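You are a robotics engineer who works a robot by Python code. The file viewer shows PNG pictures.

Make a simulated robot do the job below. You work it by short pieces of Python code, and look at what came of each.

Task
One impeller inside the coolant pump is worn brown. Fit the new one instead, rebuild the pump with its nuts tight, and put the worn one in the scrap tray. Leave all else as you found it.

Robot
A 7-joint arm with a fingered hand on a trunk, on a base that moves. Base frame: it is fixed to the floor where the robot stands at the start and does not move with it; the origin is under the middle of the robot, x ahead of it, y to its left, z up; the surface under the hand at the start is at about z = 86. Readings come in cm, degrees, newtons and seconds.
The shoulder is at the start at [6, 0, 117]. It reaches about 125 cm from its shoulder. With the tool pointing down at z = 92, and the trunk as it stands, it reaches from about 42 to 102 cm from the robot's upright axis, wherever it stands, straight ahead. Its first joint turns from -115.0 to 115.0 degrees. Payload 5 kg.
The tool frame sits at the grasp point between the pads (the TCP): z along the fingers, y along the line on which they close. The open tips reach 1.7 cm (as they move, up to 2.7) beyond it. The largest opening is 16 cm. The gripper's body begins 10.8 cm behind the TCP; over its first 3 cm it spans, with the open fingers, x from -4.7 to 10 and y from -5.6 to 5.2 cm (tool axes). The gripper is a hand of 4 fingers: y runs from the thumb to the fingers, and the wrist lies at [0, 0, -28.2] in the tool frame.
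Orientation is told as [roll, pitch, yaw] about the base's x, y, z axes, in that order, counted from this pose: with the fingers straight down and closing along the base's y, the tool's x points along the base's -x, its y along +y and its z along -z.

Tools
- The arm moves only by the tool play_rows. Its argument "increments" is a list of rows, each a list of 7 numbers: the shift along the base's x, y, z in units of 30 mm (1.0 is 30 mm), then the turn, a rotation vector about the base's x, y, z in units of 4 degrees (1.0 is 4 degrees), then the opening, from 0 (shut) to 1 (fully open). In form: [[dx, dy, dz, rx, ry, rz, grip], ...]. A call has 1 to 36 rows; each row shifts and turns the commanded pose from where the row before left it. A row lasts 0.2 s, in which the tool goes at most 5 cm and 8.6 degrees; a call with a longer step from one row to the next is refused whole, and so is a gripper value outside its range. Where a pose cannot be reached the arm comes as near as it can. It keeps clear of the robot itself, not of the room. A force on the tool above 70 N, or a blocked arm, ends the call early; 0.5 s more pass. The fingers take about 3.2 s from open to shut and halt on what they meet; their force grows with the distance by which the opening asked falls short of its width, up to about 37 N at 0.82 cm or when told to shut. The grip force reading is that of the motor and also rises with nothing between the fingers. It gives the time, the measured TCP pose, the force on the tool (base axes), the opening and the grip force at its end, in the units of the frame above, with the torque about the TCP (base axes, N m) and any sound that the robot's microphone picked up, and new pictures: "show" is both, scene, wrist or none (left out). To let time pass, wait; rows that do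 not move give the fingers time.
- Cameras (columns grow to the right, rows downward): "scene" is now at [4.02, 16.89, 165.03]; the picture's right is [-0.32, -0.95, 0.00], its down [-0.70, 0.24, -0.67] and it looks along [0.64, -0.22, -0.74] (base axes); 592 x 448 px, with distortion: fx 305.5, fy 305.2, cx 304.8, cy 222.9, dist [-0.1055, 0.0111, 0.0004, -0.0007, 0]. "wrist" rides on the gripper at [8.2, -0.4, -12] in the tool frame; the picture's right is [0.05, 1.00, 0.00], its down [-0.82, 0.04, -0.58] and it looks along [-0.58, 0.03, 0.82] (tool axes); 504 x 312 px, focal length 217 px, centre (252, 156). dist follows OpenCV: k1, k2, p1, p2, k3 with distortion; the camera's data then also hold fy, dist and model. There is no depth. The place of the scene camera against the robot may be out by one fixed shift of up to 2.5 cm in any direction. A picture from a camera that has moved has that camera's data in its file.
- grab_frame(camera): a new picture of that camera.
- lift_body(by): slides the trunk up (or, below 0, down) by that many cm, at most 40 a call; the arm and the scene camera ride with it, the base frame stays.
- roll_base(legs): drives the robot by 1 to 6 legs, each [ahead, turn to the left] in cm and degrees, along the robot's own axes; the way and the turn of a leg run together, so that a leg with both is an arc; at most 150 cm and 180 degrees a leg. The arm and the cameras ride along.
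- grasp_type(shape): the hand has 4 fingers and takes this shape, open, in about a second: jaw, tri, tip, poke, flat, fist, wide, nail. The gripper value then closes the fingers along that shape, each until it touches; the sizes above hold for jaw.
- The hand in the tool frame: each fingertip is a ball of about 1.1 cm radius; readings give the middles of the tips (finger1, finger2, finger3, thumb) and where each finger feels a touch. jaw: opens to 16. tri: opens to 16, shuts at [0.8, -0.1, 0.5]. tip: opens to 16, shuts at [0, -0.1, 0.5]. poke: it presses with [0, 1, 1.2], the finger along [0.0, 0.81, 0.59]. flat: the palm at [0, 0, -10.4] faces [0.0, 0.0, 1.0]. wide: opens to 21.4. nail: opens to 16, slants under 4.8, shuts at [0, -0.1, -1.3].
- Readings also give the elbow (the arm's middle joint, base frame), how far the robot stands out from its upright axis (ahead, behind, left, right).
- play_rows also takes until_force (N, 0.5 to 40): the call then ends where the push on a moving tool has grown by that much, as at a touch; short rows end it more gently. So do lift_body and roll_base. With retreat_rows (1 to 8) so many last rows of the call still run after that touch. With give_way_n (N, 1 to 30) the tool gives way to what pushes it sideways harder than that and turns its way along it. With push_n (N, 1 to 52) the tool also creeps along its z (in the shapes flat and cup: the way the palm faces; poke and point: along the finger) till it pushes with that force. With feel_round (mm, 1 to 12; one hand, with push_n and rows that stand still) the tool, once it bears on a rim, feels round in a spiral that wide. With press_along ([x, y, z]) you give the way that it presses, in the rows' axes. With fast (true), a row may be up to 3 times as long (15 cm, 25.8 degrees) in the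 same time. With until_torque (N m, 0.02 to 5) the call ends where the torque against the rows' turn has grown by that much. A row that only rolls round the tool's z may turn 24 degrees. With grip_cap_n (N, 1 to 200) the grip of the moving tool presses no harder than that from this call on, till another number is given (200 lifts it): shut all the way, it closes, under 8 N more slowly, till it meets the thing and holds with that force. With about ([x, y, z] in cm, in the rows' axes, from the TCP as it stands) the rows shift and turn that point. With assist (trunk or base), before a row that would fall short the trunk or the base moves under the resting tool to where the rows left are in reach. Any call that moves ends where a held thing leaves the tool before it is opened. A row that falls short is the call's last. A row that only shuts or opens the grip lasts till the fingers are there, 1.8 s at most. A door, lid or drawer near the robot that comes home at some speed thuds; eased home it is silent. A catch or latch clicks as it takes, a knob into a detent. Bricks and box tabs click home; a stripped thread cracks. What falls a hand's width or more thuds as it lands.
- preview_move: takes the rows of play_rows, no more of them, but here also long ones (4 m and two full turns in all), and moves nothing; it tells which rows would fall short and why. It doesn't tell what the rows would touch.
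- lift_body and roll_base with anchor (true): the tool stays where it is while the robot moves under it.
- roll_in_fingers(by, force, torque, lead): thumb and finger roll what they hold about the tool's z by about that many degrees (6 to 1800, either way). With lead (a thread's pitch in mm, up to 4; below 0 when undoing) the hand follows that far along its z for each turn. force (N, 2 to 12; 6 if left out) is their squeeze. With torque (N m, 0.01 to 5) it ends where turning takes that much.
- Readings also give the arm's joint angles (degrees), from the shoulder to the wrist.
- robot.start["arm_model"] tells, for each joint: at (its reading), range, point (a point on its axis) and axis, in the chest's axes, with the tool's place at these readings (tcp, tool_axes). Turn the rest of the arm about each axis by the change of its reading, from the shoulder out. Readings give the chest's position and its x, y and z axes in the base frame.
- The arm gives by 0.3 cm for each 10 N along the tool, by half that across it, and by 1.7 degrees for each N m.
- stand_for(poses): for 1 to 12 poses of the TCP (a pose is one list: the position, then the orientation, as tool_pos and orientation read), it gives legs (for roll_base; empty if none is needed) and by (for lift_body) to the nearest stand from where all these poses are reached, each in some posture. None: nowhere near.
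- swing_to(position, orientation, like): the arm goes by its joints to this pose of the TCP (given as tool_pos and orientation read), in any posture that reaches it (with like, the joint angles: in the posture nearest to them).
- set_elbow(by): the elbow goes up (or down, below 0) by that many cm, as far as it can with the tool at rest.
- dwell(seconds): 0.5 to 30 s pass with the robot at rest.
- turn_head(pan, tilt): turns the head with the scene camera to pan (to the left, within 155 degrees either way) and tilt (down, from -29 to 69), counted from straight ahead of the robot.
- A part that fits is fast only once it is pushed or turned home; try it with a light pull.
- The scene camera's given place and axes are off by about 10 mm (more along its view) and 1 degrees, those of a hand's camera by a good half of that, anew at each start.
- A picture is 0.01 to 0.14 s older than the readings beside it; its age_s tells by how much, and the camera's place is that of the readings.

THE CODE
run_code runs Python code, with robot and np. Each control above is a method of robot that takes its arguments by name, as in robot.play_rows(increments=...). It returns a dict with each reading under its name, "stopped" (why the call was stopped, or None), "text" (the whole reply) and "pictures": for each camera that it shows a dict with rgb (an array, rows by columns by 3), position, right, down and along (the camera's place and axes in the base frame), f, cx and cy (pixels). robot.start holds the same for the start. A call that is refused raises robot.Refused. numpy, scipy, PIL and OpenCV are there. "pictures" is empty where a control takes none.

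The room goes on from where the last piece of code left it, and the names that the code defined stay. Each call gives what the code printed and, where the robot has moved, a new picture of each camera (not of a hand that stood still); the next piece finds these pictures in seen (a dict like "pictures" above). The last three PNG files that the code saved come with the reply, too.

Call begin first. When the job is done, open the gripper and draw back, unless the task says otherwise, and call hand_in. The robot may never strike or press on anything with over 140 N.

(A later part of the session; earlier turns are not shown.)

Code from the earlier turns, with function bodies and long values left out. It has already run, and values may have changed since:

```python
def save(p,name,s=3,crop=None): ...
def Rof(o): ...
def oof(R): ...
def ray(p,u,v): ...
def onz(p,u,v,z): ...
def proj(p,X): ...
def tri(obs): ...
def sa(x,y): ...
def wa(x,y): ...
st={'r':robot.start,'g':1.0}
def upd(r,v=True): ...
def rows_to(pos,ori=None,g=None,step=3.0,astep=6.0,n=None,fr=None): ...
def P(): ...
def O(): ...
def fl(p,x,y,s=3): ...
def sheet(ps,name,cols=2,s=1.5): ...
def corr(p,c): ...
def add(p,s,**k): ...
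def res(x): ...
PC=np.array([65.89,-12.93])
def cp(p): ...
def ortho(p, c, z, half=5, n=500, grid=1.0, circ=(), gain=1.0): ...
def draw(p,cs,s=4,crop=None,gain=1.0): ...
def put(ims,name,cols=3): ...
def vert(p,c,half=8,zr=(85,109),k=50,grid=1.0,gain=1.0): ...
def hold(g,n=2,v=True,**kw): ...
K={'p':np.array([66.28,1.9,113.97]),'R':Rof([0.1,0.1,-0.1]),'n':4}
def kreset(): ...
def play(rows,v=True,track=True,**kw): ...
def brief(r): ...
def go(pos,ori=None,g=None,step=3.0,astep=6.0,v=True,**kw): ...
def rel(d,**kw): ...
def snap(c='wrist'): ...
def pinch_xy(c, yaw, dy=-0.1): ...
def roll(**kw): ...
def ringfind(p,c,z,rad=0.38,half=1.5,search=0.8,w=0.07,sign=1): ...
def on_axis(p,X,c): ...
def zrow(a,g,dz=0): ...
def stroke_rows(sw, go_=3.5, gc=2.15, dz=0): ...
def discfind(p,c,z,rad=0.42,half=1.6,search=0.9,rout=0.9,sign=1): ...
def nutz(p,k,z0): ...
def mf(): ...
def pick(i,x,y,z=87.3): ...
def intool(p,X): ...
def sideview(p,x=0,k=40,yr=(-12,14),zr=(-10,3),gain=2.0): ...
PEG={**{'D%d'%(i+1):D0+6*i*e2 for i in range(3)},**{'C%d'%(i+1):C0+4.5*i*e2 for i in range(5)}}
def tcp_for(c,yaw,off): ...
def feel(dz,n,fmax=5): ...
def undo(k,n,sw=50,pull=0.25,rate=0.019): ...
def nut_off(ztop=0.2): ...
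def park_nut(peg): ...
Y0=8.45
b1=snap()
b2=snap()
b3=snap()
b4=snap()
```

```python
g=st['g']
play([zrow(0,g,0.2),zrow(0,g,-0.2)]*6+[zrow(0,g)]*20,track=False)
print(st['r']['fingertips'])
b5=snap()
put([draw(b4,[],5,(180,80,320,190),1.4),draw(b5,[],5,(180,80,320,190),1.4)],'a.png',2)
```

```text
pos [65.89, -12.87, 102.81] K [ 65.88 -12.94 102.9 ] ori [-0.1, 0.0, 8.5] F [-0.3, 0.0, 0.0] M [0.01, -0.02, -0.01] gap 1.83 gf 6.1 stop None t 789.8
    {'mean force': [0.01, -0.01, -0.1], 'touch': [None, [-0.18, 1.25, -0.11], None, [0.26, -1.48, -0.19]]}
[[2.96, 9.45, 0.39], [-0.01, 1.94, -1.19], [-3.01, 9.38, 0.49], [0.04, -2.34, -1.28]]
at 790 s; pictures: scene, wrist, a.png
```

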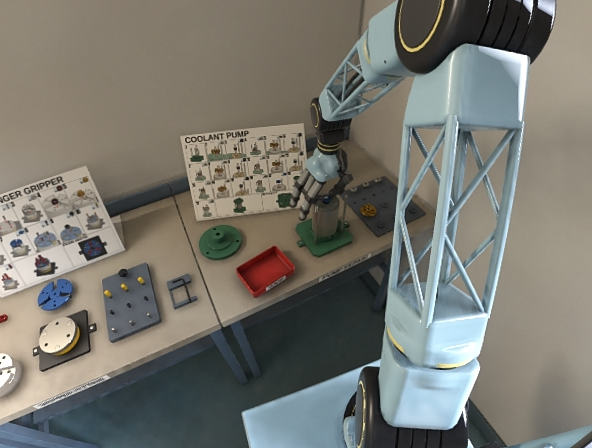

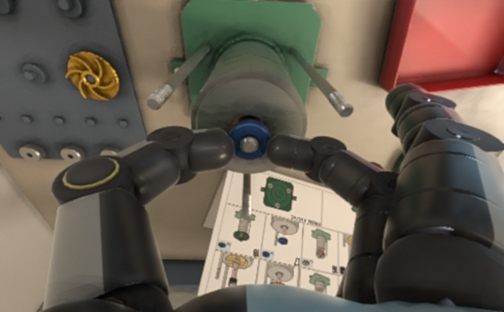

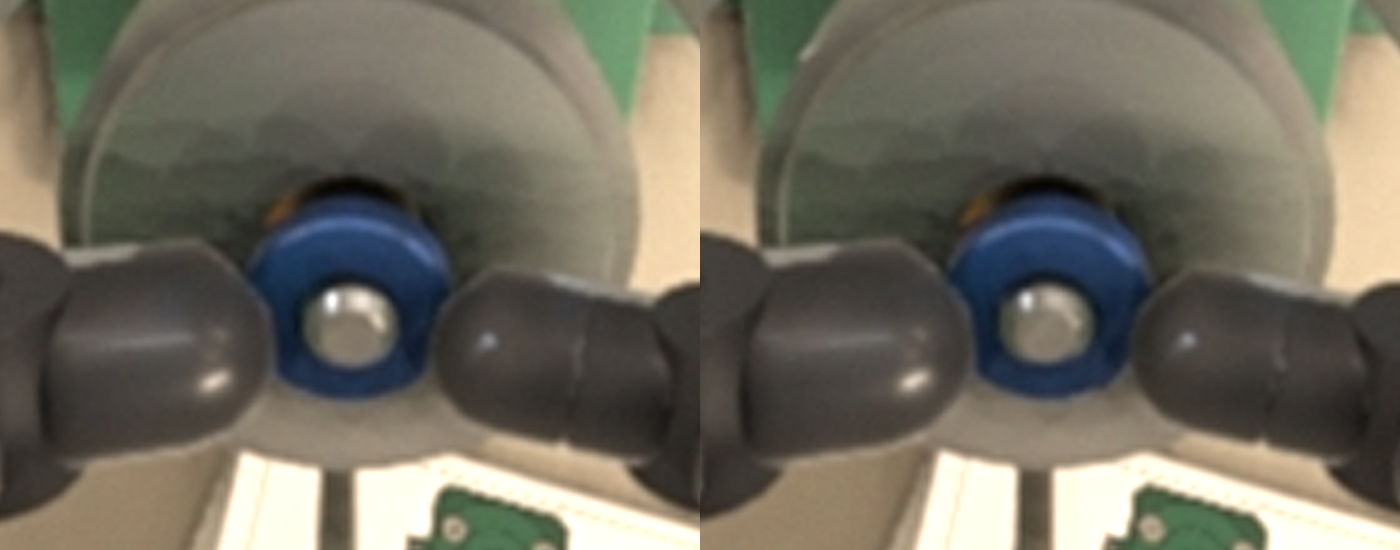

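```python
rel([0,0,1.6],step=0.2,until_force=4,track=False)
b6=snap()
rel([0,0,3.3],step=0.6)
go([63,-30,107.8],30,step=1.5,astep=3)
go([*PEG['A1'],100],55,step=1.5,astep=4)
go([*PEG['A1'],91.5],55,step=1.5)
b7=snap()
X,_=discfind(b7,b7['t'],b7['t'][2]+0.3,rad=0.6,rout=0.95,search=0.5,sign=-1);print(intool(b7,X))
put([draw(b6,[],5,(180,60,320,190),1.4),draw(b7,[],5,(180,60,320,190),1.4)],'a.png',2)
put([ortho(b7,b7['t'],b7['t'][2]+0.3,2.5,circ=[1.4,0.62],gain=2),ortho(b7,PEG['A1'],88.2,2.5,circ=[0.45],gain=2),ortho(b7,PEG['A1'],87.4,2.5,circ=[1.1],gain=2)],'b.png',3)
```

```text
pos [66.06, -12.81, 104.71] K [ 65.88 -12.94 104.5 ] ori [-0.1, 0.0, 8.5] F [0.0, 0.5, -0.4] M [-0.01, 0.01, -0.01] gap 1.82 gf 5.4 stop None t 791.8
    {'touch': [None, [-0.1, 1.36, -0.17], None, [0.23, -1.55, -0.19]]}
pos [65.91, -12.95, 107.87] K [ 65.89 -12.95 107.84] ori [-0.1, 0.0, 8.5] F [0.4, 0.2, 0.0] M [-0.01, -0.04, 0.01] gap 1.82 gf 6.0 stop None t 793.4
    {'touch': [None, [-0.18, 1.39, -0.24], None, [0.26, -1.46, -0.18]]}
pos [62.93, -29.97, 107.87] K [ 62.98 -29.99 107.82] ori [0.1, 0.1, 29.7] F [0.4, -0.9, -0.2] M [0.05, 0.0, 0.01] gap 1.82 gf 5.6 stop None t 796.3
    {'touch': [None, [-0.18, 1.29, -0.21], None, [0.24, -1.49, -0.28]]}
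pos [62.43, -33.12, 99.78] K [ 62.36 -33.09  99.94] ori [0.2, -0.3, 54.8] F [0.1, -0.2, -0.1] M [-0.03, 0.02, 0.0] gap 1.82 gf 6.0 stop None t 798.2
    {'touch': [None, [-0.22, 1.26, -0.27], None, [0.2, -1.48, -0.19]]}
pos [62.52, -32.97, 91.46] K [ 62.38 -33.06  91.49] ori [0.1, 0.2, 55.1] F [0.1, 0.5, 0.2] M [-0.02, 0.0, 0.0] gap 1.82 gf 5.7 stop None t 799.9
    {'touch': [None, [-0.21, 1.35, -0.14], None, [0.23, -1.47, -0.18]]}
[ 0.26 -0.02 -0.3 ]
at 800 s; pictures: scene, wrist, a.png, b.png
```

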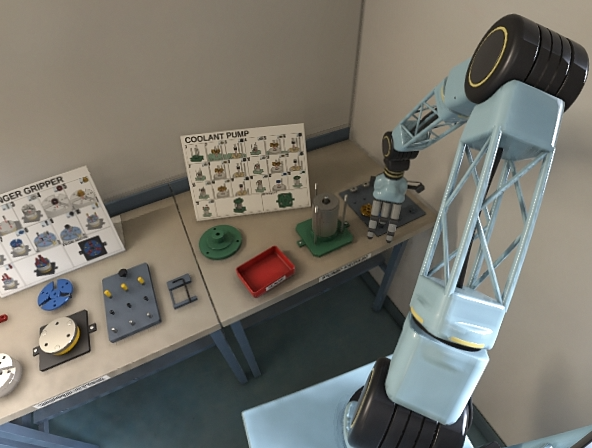

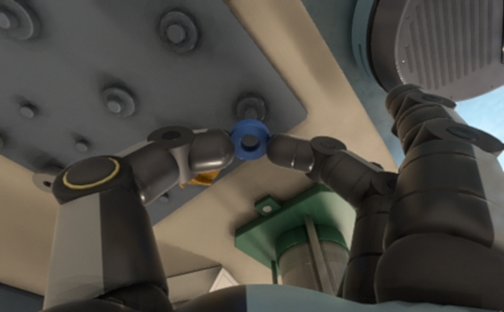

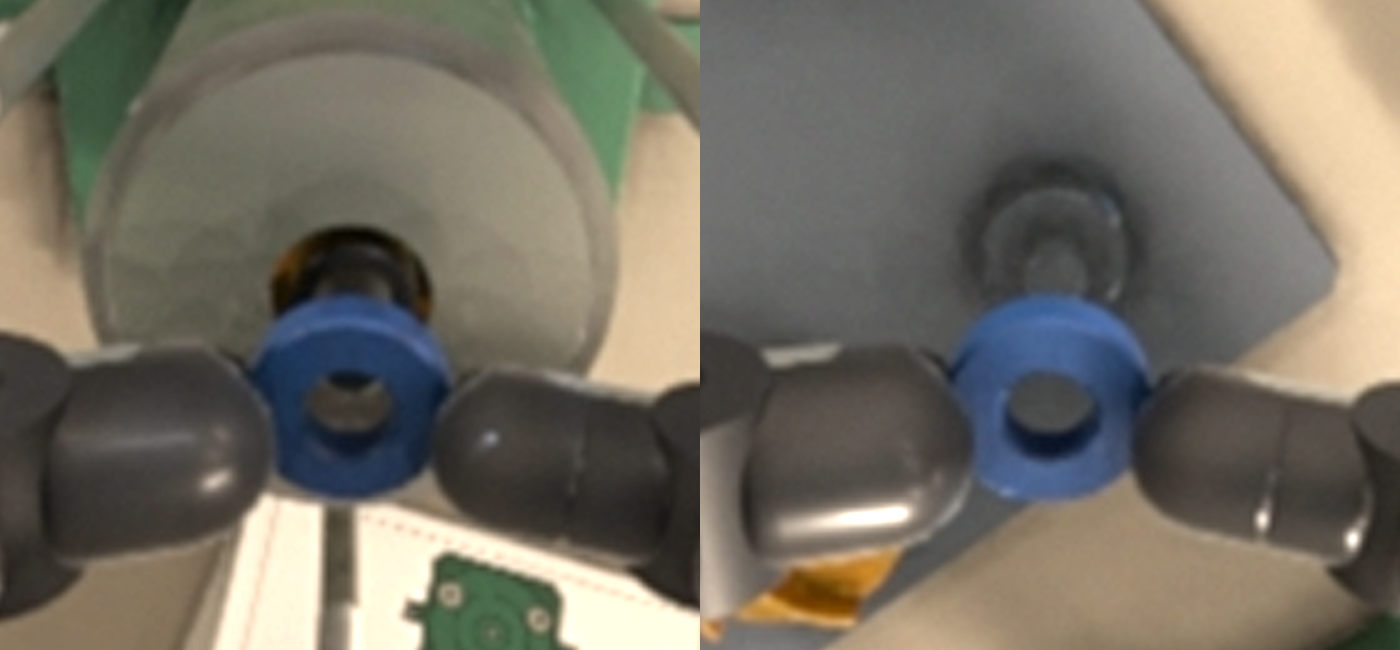

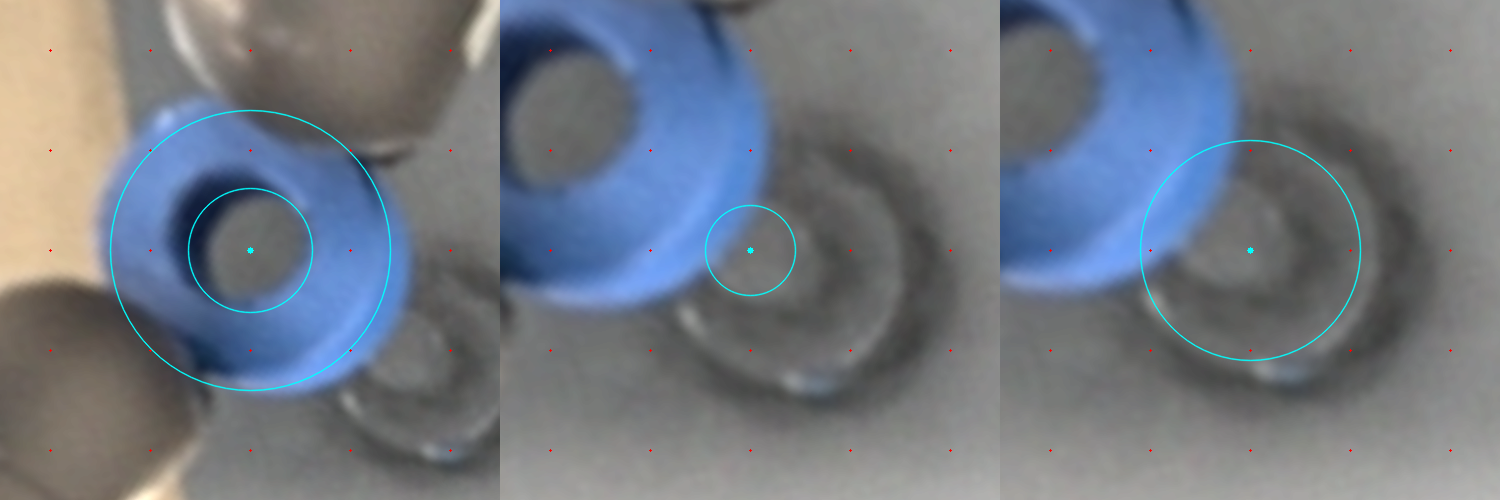

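```python
go([*PEG['A1'],89.2],55,step=0.6)
b8=snap()
go([*PEG['A1'],87.9],55,step=0.1,until_force=2)
b9=snap()
put([draw(b8,[],5,(180,60,320,190),1.6),draw(b9,[],5,(180,60,320,190),1.6)],'a.png',2)
```

```text
pos [62.27, -33.07, 89.25] K [ 62.33 -33.08  89.21] ori [0.1, 0.2, 55.1] F [-0.4, -0.8, -0.4] M [-0.02, 0.03, 0.02] gap 1.82 gf 6.3 stop None t 801.1
    {'touch': [None, [-0.14, 1.35, -0.24], None, [0.35, -1.44, -0.19]]}
pos [62.4, -32.9, 87.98] K [ 62.35 -33.05  87.91] ori [0.1, 0.2, 55.1] F [-1.1, 0.3, -0.2] M [0.01, 0.01, -0.01] gap 1.82 gf 6.1 stop None t 804.3
    {'touch': [None, [-0.17, 1.35, -0.21], None, [0.4, -1.55, -0.18]]}
at 804 s; pictures: scene, wrist, a.png
```

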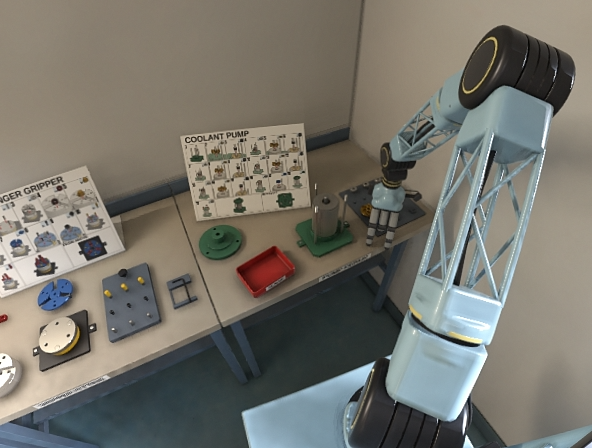

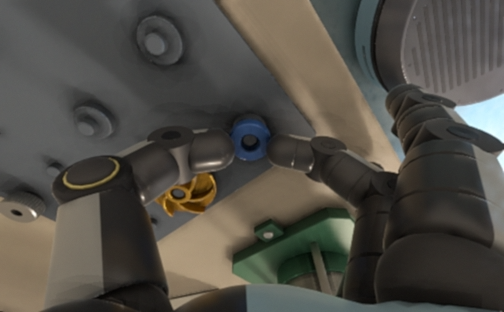

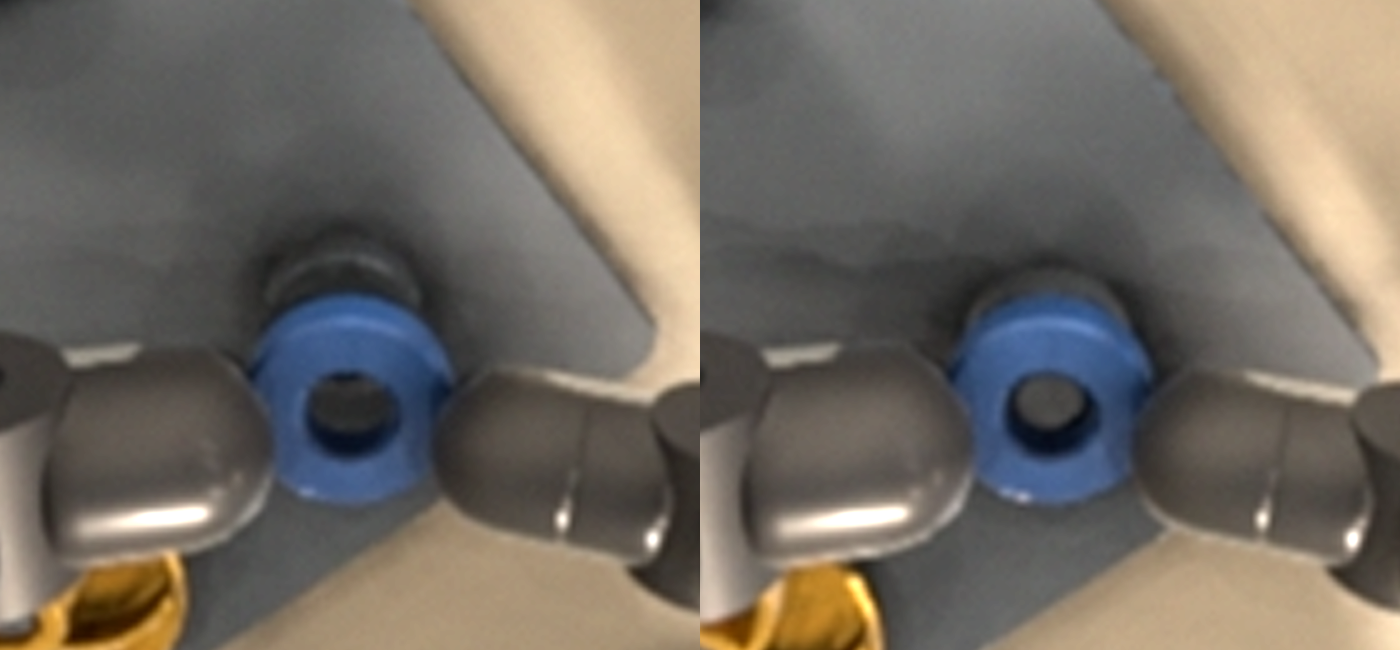

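```python
feel(-0.1,2,1.5)
hold(3.6/16,2)
rel([0,0,3],step=0.7);b10=snap()
rel([0,0,5]);b11=snap()
put([draw(b10,[],4,(150,30,350,200),1.5),draw(b11,[],4,(150,30,350,200),1.5)],'b.png',2)
```

```text
87.81 [62.42, -32.91, 87.95] [-0.06 -0.1  -0.02] gap 1.82 6.5 [None, [-0.26, 1.33, -0.18], None, [0.29, -1.5, -0.15]] 
87.71 [62.3, -33.04, 87.91] [-0.06 -0.06  0.15] gap 1.82 5.9 [None, [-0.22, 1.3, -0.19], None, [0.29, -1.45, -0.25]] 
pos [62.3, -33.04, 87.91] K [ 62.35 -33.05  87.71] ori [0.1, 0.2, 55.1] F [0.4, -0.2, 0.2] M [-0.01, 0.0, -0.01] gap 3.51 gf 0.0 stop None t 808.1
    {'mean force': [0.0, 0.03, -0.15]}
pos [62.36, -33.14, 90.83] K [ 62.35 -33.07  90.73] ori [0.1, 0.2, 55.1] F [-0.8, 0.0, -0.4] M [-0.03, -0.01, 0.01] gap 3.51 gf 0.1 stop None t 809.6
pos [62.4, -33.13, 95.72] K [ 62.36 -33.08  95.73] ori [0.1, 0.2, 55.1] F [0.8, -0.2, 0.1] M [0.02, 0.04, -0.02] gap 3.52 gf 0.0 stop None t 810.4
at 810 s; pictures: scene, wrist, b.png
```

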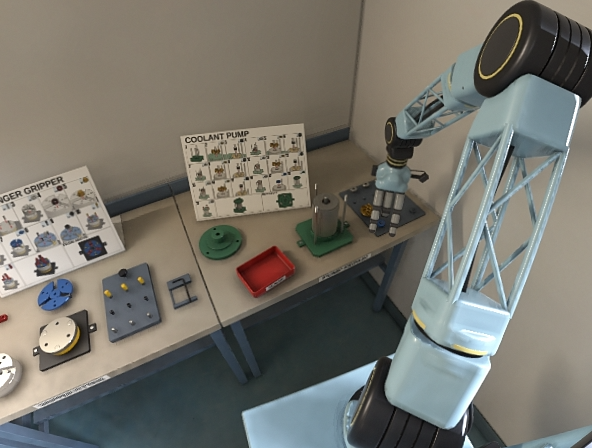

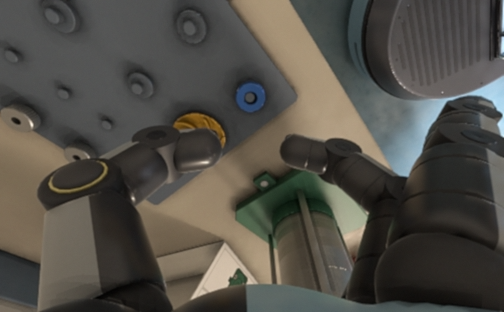

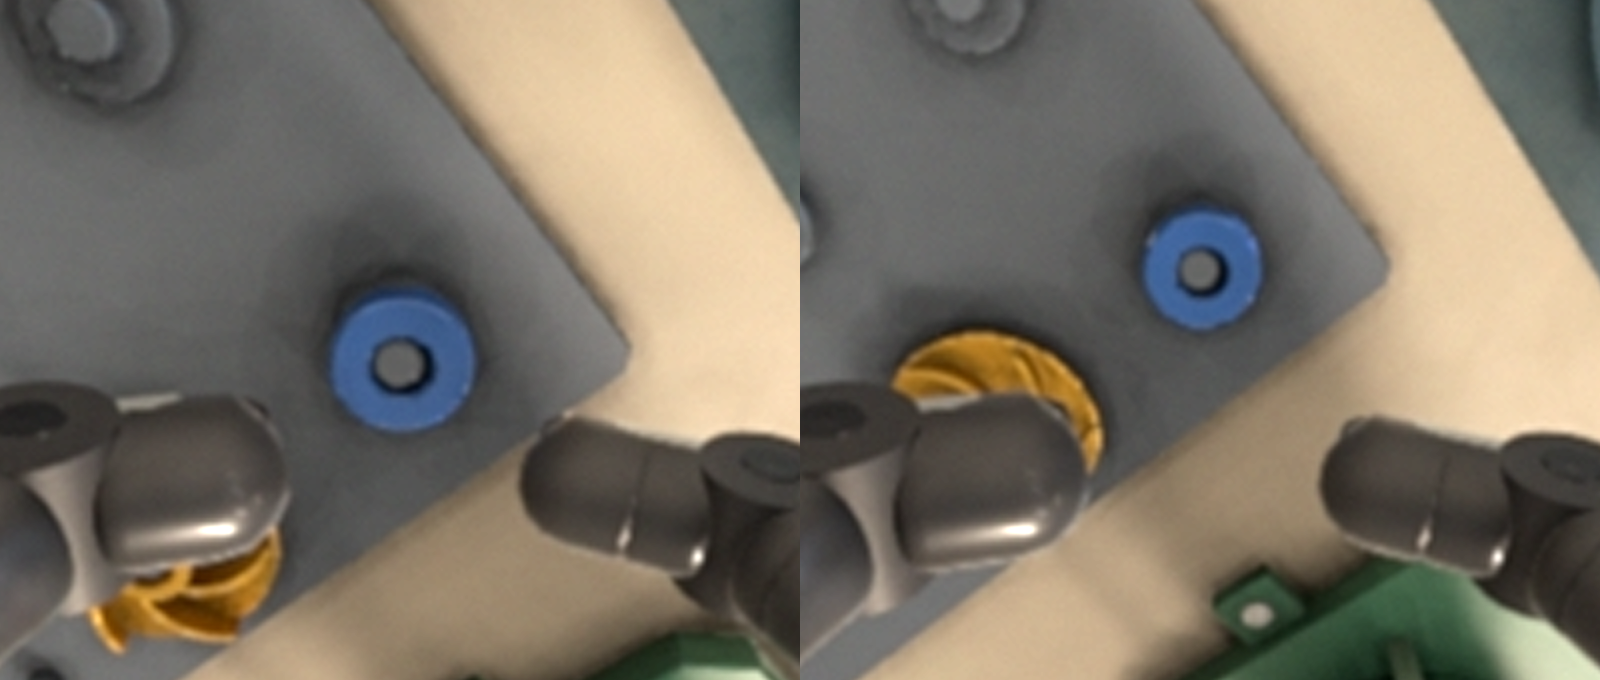

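```python
go([*K['p'][:2],111],v=False)
upd(robot.grasp_type(shape='tip'),False);st['g']=1
go([66,-5,112],Y0,v=False)
go([66,6,108],[0,15,Y0]);m1=snap()
go([62,8,103],[0,5,Y0]);m2=snap()
put([ortho(m1,[68,6],86,20,800,grid=2),ortho(m2,[68,6],86,20,800,grid=2)],'a.png',2)
sheet([m1,m2],'b.png',2,1.5)
```

```text
pos [66.06, 5.92, 107.89] K [ 66.01   5.99 107.98] ori [-0.1, 15.2, 8.4] F [-0.1, -0.9, 0.5] M [0.06, -0.02, 0.02] gap 16.01 gf 0.0 stop None t 816.8
pos [61.86, 7.84, 102.76] K [ 61.98   7.97 102.96] ori [-0.3, 4.7, 8.4] F [-0.2, -0.1, 0.1] M [-0.01, 0.01, 0.01] gap 16.01 gf 0.0 stop None t 817.9
at 818 s; pictures: scene, wrist, a.png, b.png
```

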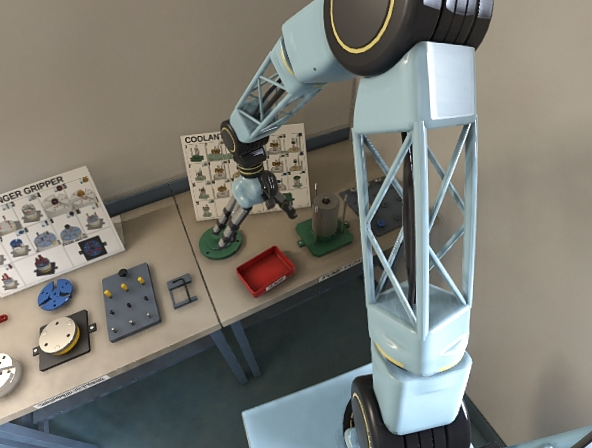

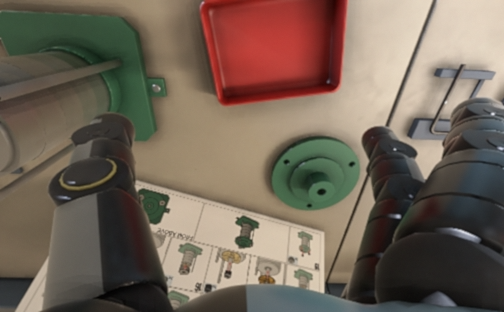

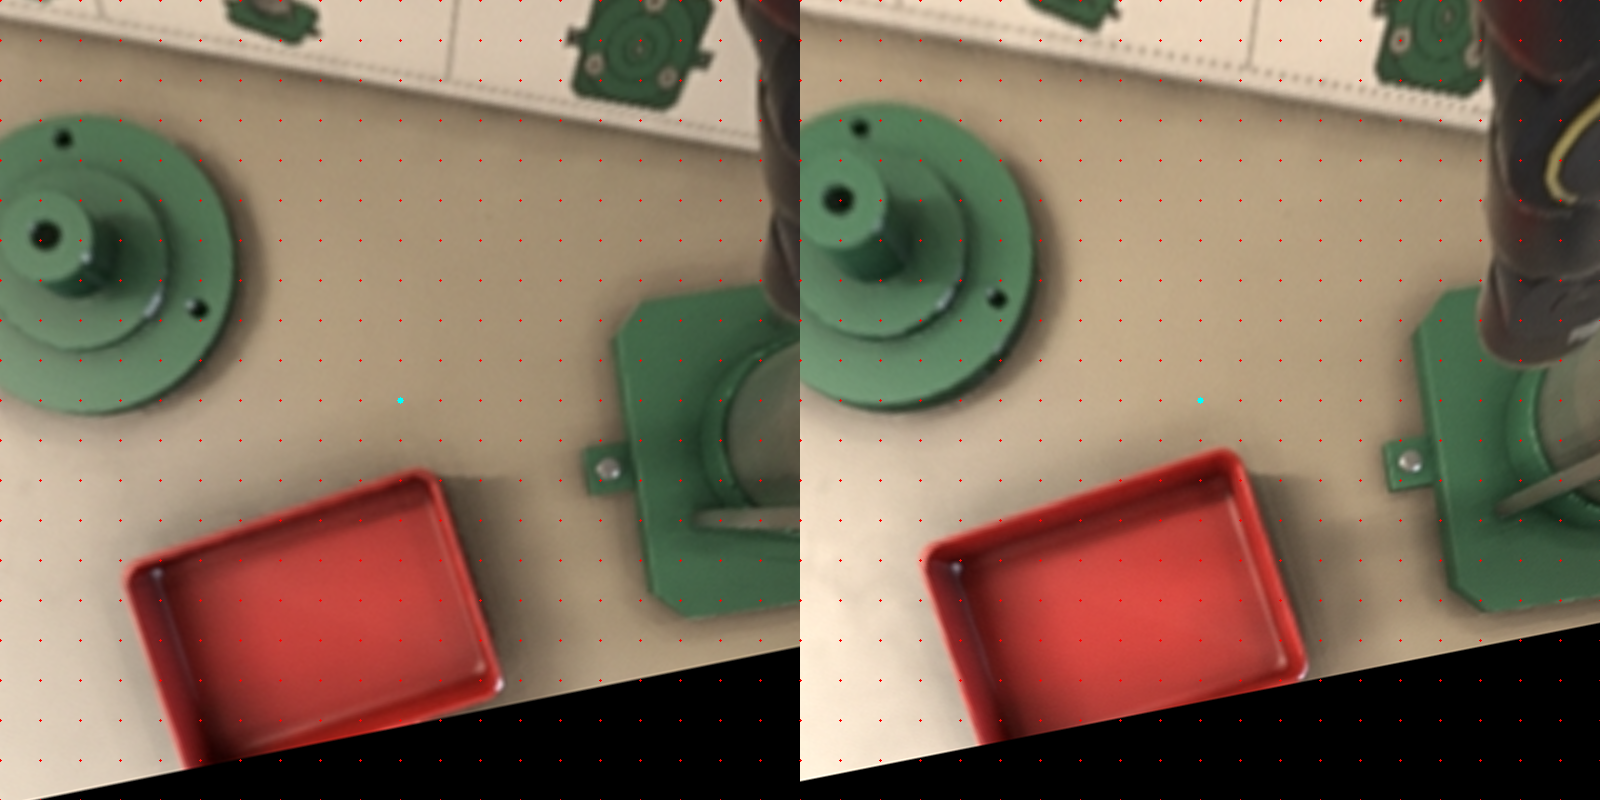

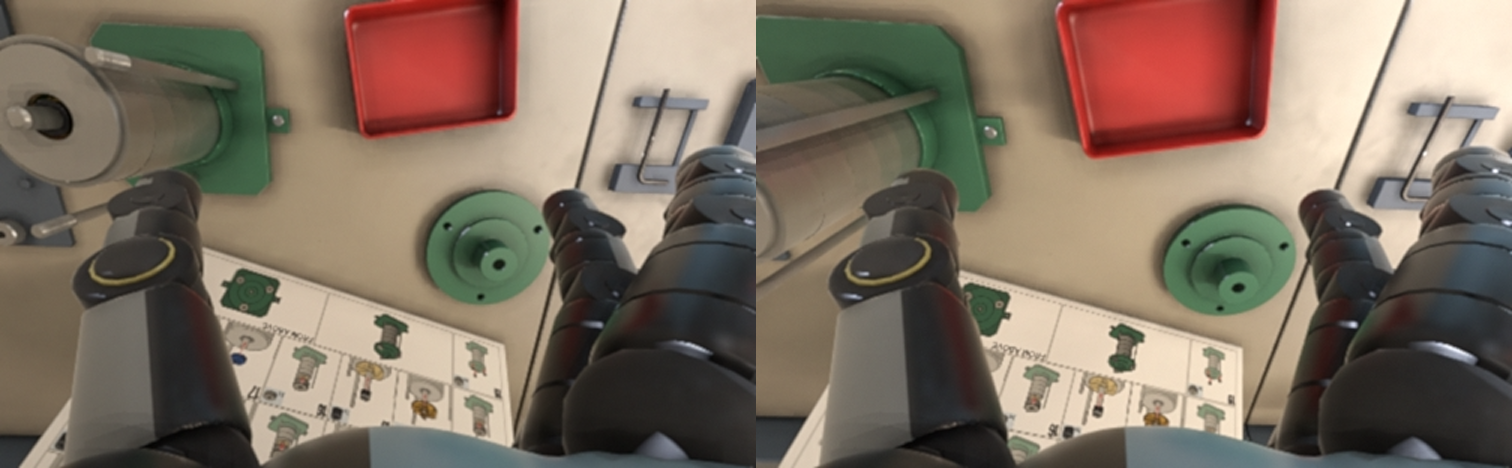

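```python
CS=np.array([74.5,3.5]);YC=38
go([64,0,111],Y0,v=False)
go([*PC,110],Y0,g=9.6/16)
go([*PC,105],Y0);c0=snap()
go([*PC,101.0],Y0,step=0.4,until_force=4)
hold(7.3/16,3,grip_cap_n=20)
print(st['r']['fingertips'])
c1=snap()
feel(0.25,4,8)
c2=snap()
put([ortho(c0,PC,101.75,6,circ=[3.8,1.15]),ortho(c1,PC,101.75,6,circ=[3.8,1.15]),ortho(c2,PC,102.65,6,circ=[3.8,1.15])],'a.png',3)
put([sideview(c1,0,gain=1.5),sideview(c1,1.3,gain=1.5)],'b.png',1)
```

```text
pos [65.73, -12.9, 110.27] K [ 65.86 -12.93 110.04] ori [0.3, 0.0, 8.6] F [-0.2, 0.2, 0.3] M [-0.04, -0.02, 0.03] gap 10.37 gf 0.2 stop None t 820.7
pos [65.77, -13.03, 105.14] K [ 65.87 -12.95 105.02] ori [0.2, 0.0, 8.6] F [-0.4, 0.0, -0.8] M [0.01, -0.01, 0.01] gap 9.65 gf 0.0 stop None t 821.8
pos [65.86, -13.01, 100.87] K [ 65.88 -12.94 100.98] ori [0.2, 0.0, 8.6] F [0.5, -1.4, -0.3] M [0.02, -0.04, -0.04] gap 9.65 gf 0.1 stop None t 824.4
pos [65.87, -12.99, 100.86] K [ 65.88 -12.94 100.98] ori [0.2, 0.0, 8.5] F [0.2, 0.9, -0.7] M [0.0, 0.0, 0.01] gap 7.71 gf 18.3 stop None t 826.2
    {'mean force': [0.2, 0.36, 0.09], 'touch': [None, [0.16, 4.02, 0.67], None, [0.11, -4.42, 0.51]]}
[[2.99, 10.13, 0.2], [0.06, 4.74, 0.59], [-3.03, 10.06, 0.26], [-0.02, -5.38, 0.35]]
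101.23 [65.96, -12.95, 101.03] [-0.44  0.19 -2.42] gap 9.08 19.9 [None, [0.11, 3.96, 0.64], None, [0.17, -4.47, 0.39]] 
101.48 [66.0, -12.93, 101.33] [-0.04 -0.06 -2.69] gap 9.08 20.0 [None, [0.07, 3.89, 0.59], None, [0.1, -4.54, 0.36]] 
101.73 [65.89, -13.06, 101.61] [-0.11 -0.14 -2.55] gap 9.08 19.9 [None, [0.14, 3.85, 0.71], None, [0.09, -4.5, 0.48]] 
101.98 [66.04, -12.98, 101.83] [ 0.07  0.05 -2.73] gap 9.08 19.6 [None, [0.17, 3.85, 0.65], None, [0.06, -4.53, 0.4]]
at 830 s; pictures: scene, wrist, a.png, b.png
```

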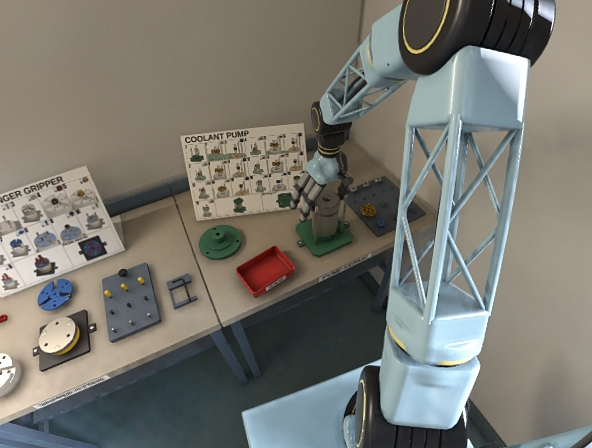

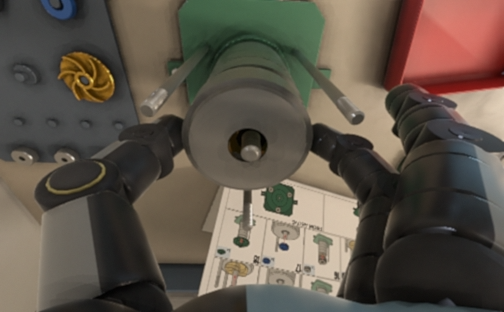

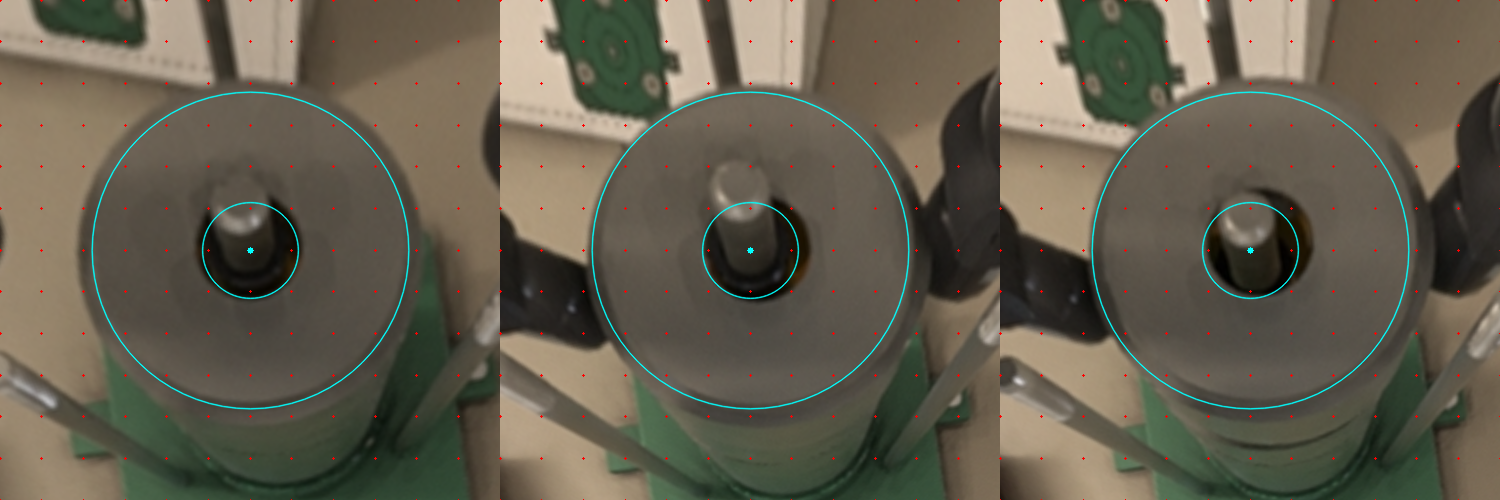

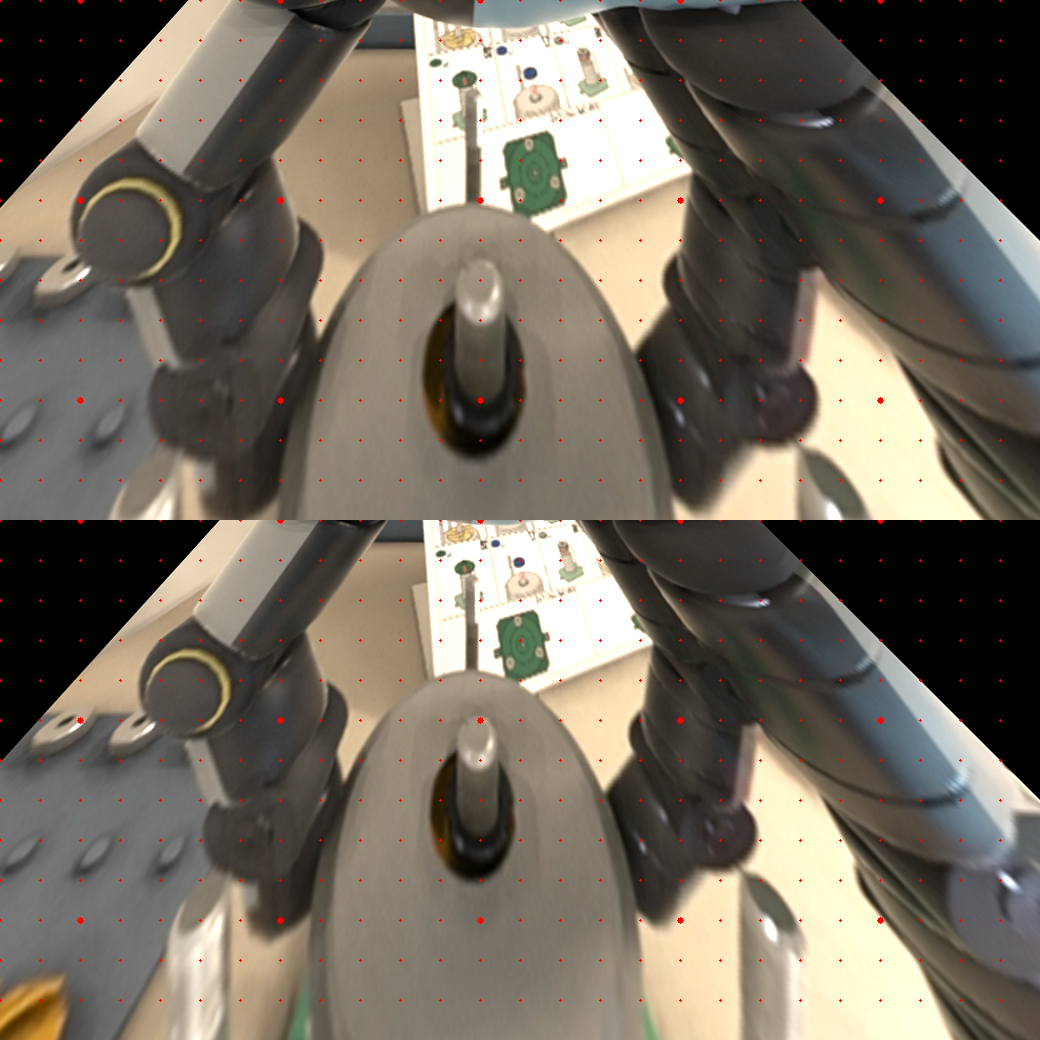

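```python
rel([0,0,4.5],step=0.4,until_force=4)
rel([0,0,3],step=1.5,v=False);c3=snap()
go([*CS,109.4],YC,step=2,astep=4,v=False)
go([*CS,90],YC,step=2);c4=snap()
go([*CS,87.7],YC,step=0.12,until_force=3)
c5=snap()
put([draw(c3,[],3,(130,10,380,230)),draw(c5,[],3,(130,10,380,230))],'a.png',2)
```

```text
pos [65.83, -12.92, 106.44] K [ 65.88 -12.94 106.48] ori [0.2, -0.1, 8.5] F [0.0, 0.6, -3.4] M [0.0, -0.01, -0.02] gap 9.08 gf 19.5 stop None t 832.8
    {'touch': [None, [0.06, 3.85, 0.61], None, [0.14, -4.5, 0.42]]}
pos [74.54, 3.53, 90.12] K [74.51  3.5  90.02] ori [-0.2, -0.2, 38.0] F [-0.7, 0.2, -2.4] M [-0.03, -0.04, 0.02] gap 9.08 gf 20.0 stop None t 838.7
    {'touch': [None, [0.13, 3.89, 0.7], None, [0.07, -4.48, 0.38]]}
pos [74.63, 3.58, 87.87] K [74.63  3.58 87.87] ori [-0.1, -0.2, 38.1] F [-1.1, -0.2, -1.1] M [0.03, 0.05, 0.01] gap 9.09 gf 19.8 stop stopped in row 20: the force on the tool changed by as much as was asked; the commanded pose now lies on the row's line, as far along as the tool got t 843.1
    {'touch': [None, [0.09, 3.97, 0.64], None, [0.04, -4.52, 0.42]], 'stopped in row 20': "the force on the tool changed by as much as was asked; the commanded pose now lies on the row's line, as far along as the tool got"}
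at 843 s; pictures: scene, wrist, a.png
```

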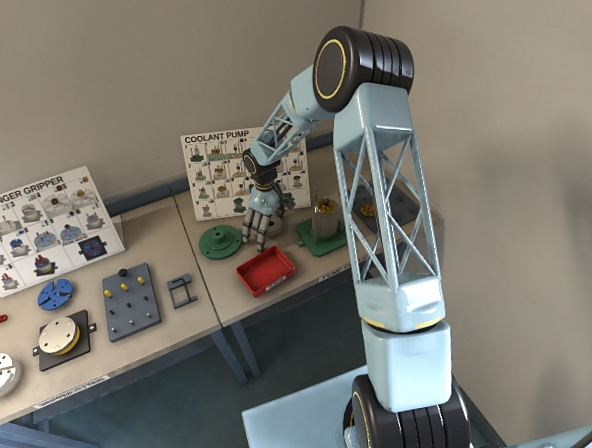

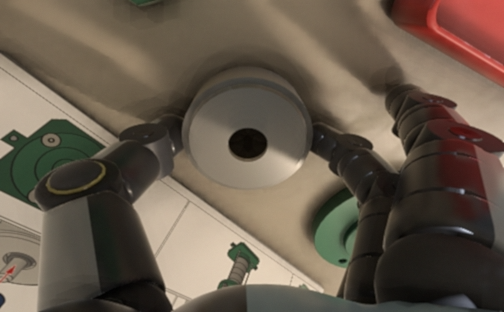

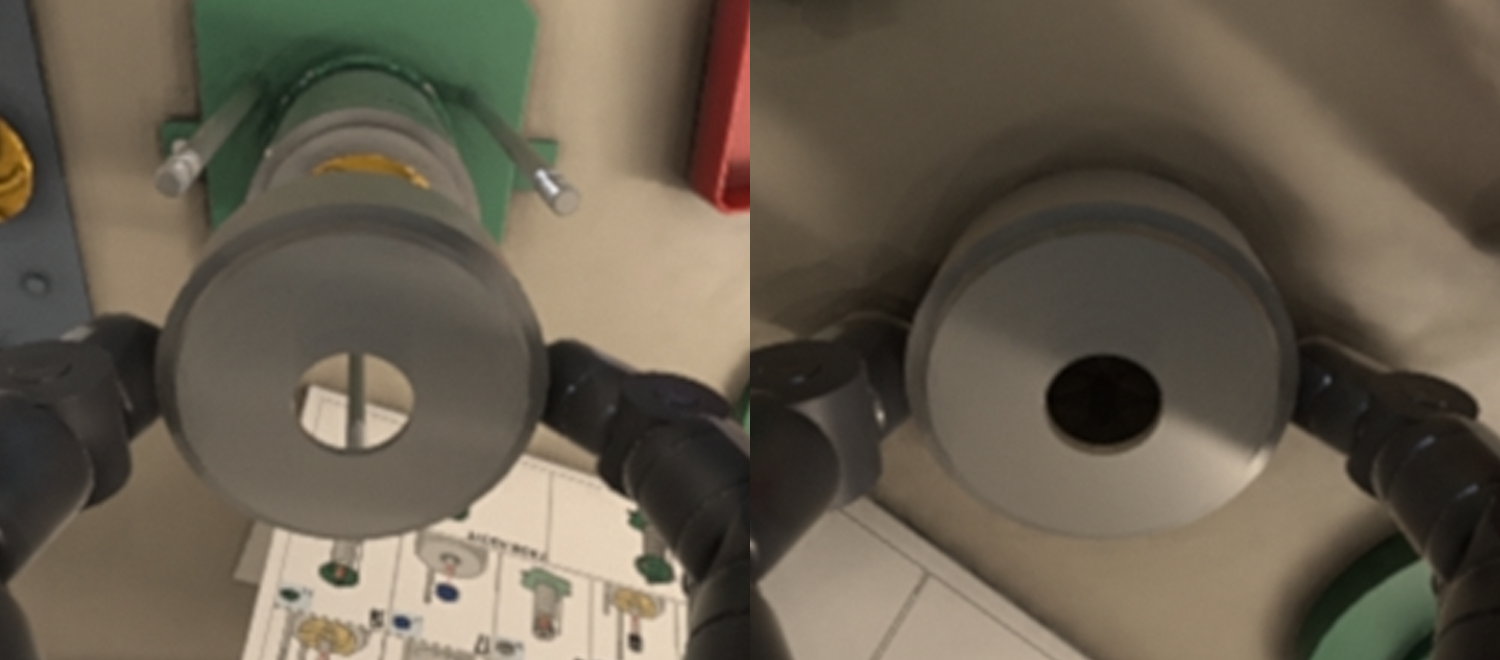

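```python
feel(-0.07,1)
hold(9.5/16,2)
rel([0,0,4],step=1);c6=snap()
X,_=discfind(c6,CS,88.7,rad=1.27,rout=1.8,half=3,search=1.0);print(X);STK=[X]
go([*K['p'][:2],110],v=False)
go([*PC,110],Y0,g=6/16,v=False)
go([*PC,106],Y0);s1=snap()
go([PC[0],PC[1]+9,110],[0,-25,-90],v=False)
go([PC[0],PC[1]+9,105],[0,-42,-90]);s3=snap()
put([draw(s1,[],6,(170,10,330,170))],'a.png',1)
put([vert(s3,PC,8,(95,106),80,gain=1.3)],'b.png',1)
```

```text
87.8 [74.63, 3.58, 87.87] [-0.32 -0.19 -2.01] gap 9.09 20.7 [None, [0.07, 4.0, 0.7], None, [0.1, -4.48, 0.38]] 
pos [74.63, 3.62, 87.87] K [74.63  3.58 87.8 ] ori [-0.1, -0.2, 38.1] F [-0.2, 1.7, 0.4] M [0.04, 0.02, 0.02] gap 9.72 gf 11.3 stop None t 845.2
    {'mean force': [0.3, -0.48, -0.38], 'touch': [None, [0.22, 4.2, 1.17], None, None]}
pos [74.58, 3.69, 91.84] K [74.6   3.63 91.82] ori [-0.2, -0.2, 38.1] F [1.1, 0.0, 1.2] M [0.03, 0.03, -0.02] gap 9.58 gf 0.1 stop None t 846.6
[74.77  3.09 88.7 ]
pos [65.7, -13.04, 105.85] K [ 65.85 -12.95 105.97] ori [0.0, 0.2, 8.2] F [-0.1, 0.5, -0.5] M [-0.01, 0.05, 0.0] gap 6.01 gf 0.0 stop None t 851.5
pos [65.78, -3.88, 105.29] K [ 65.87  -3.92 105.05] ori [0.5, -41.7, -90.1] F [0.1, 0.4, 0.4] M [-0.01, 0.0, 0.0] gap 6.02 gf 0.2 stop None t 856.7
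at 857 s; pictures: scene, wrist, a.png, b.png
```

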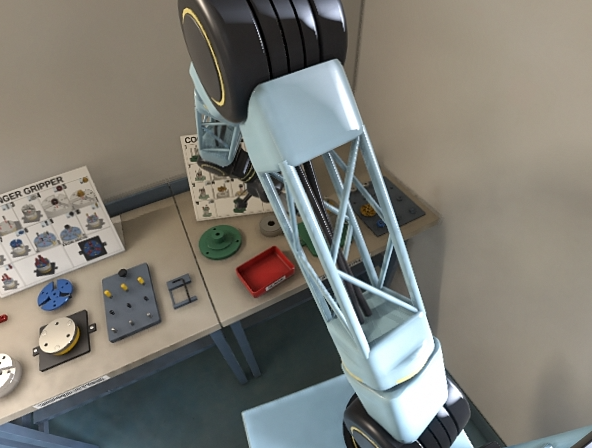

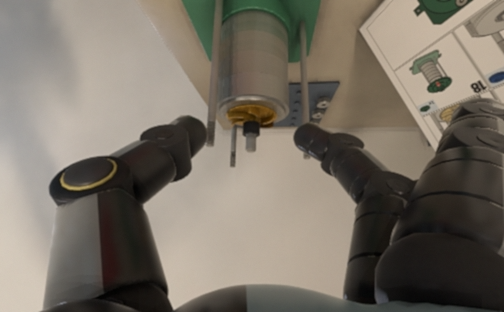

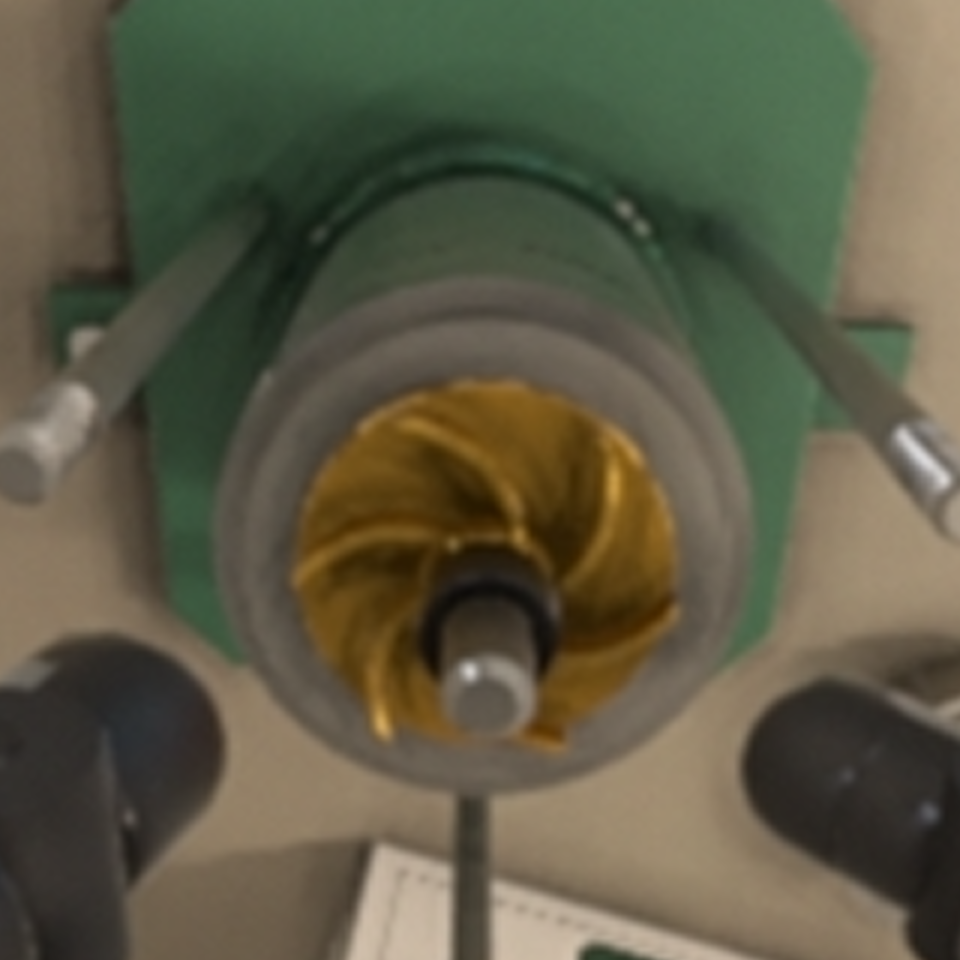

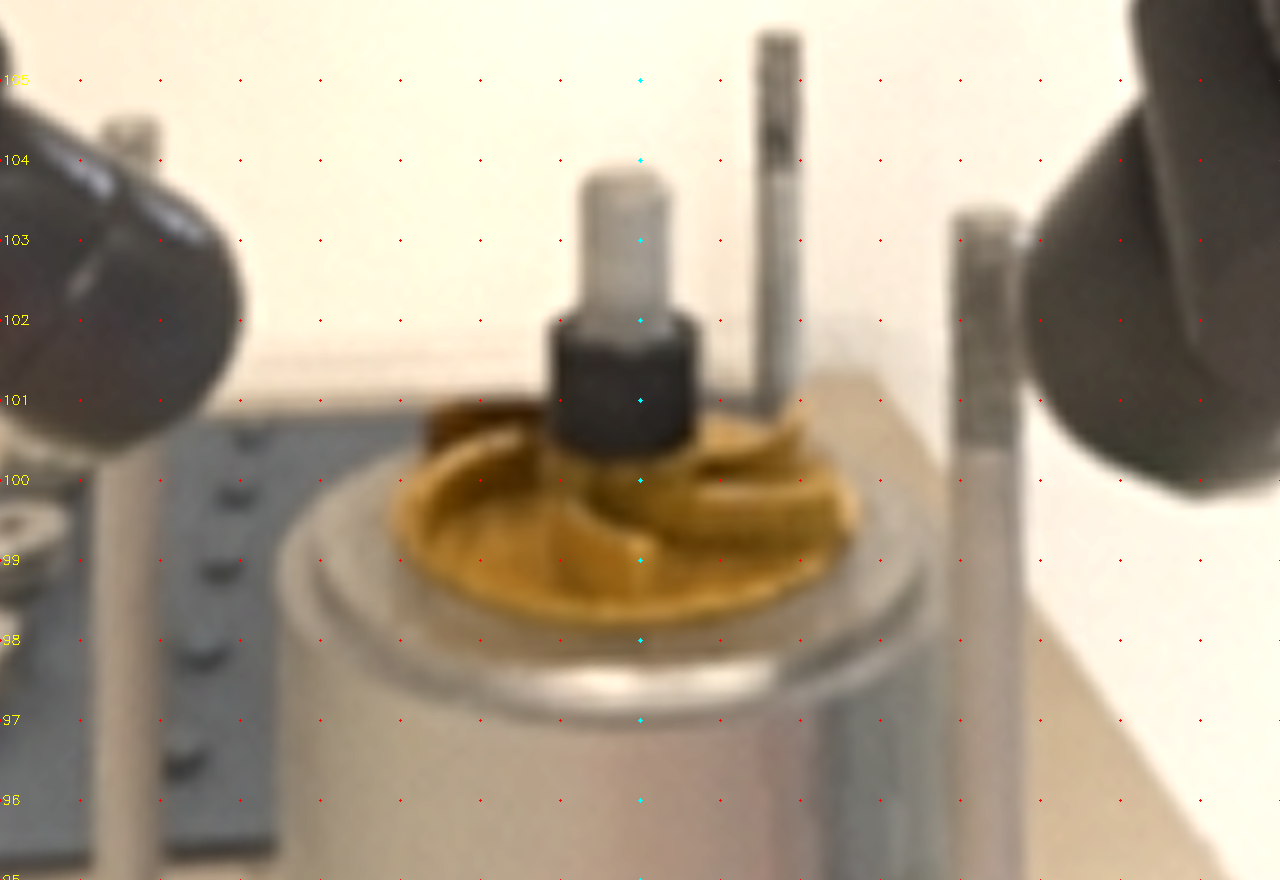

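```python
go([PC[0],PC[1]+9,111],[0,-20,-70],v=False)
go([*PC,111],Y0,v=False)
upd(robot.grasp_type(shape='nail'),False);st['g']=1
hold(3.0/16,2,v=False)
go([*PC,106],Y0,v=False)
go([*PC,101.6],Y0,step=1)
go([*PC,100.0],Y0,step=0.1,until_force=2)
print(st['r']['fingertips'])
b1=snap()
put([draw(b1,[],6,(170,80,330,190),1.4)],'a.png',1)
```

```text
pos [65.89, -12.97, 101.51] K [ 65.89 -12.94 101.59] ori [-0.1, 0.2, 8.0] F [-0.3, 0.2, -0.1] M [-0.01, 0.03, -0.02] gap 3.01 gf 0.0 stop None t 868.0
pos [65.92, -12.93, 100.32] K [ 65.92 -12.93 100.32] ori [-0.1, 0.2, 8.0] F [0.0, -0.1, 1.9] M [0.0, 0.03, -0.03] gap 3.01 gf 0.1 stop stopped in row 15: the force on the tool changed by as much as was asked; the commanded pose now lies on the row's line, as far along as the tool got t 871.6
    {'touch': [None, [0.0, 1.89, -0.09], None, [0.01, -2.81, -0.13]], 'stopped in row 15': "the force on the tool changed by as much as was asked; the commanded pose now lies on the row's line, as far along as the tool got"}
[[2.97, 12.44, -1.36], [0.0, 2.54, -1.2], [-2.97, 12.44, -1.38], [-0.11, -2.77, -1.36]]
at 872 s; pictures: scene, wrist, a.png
```

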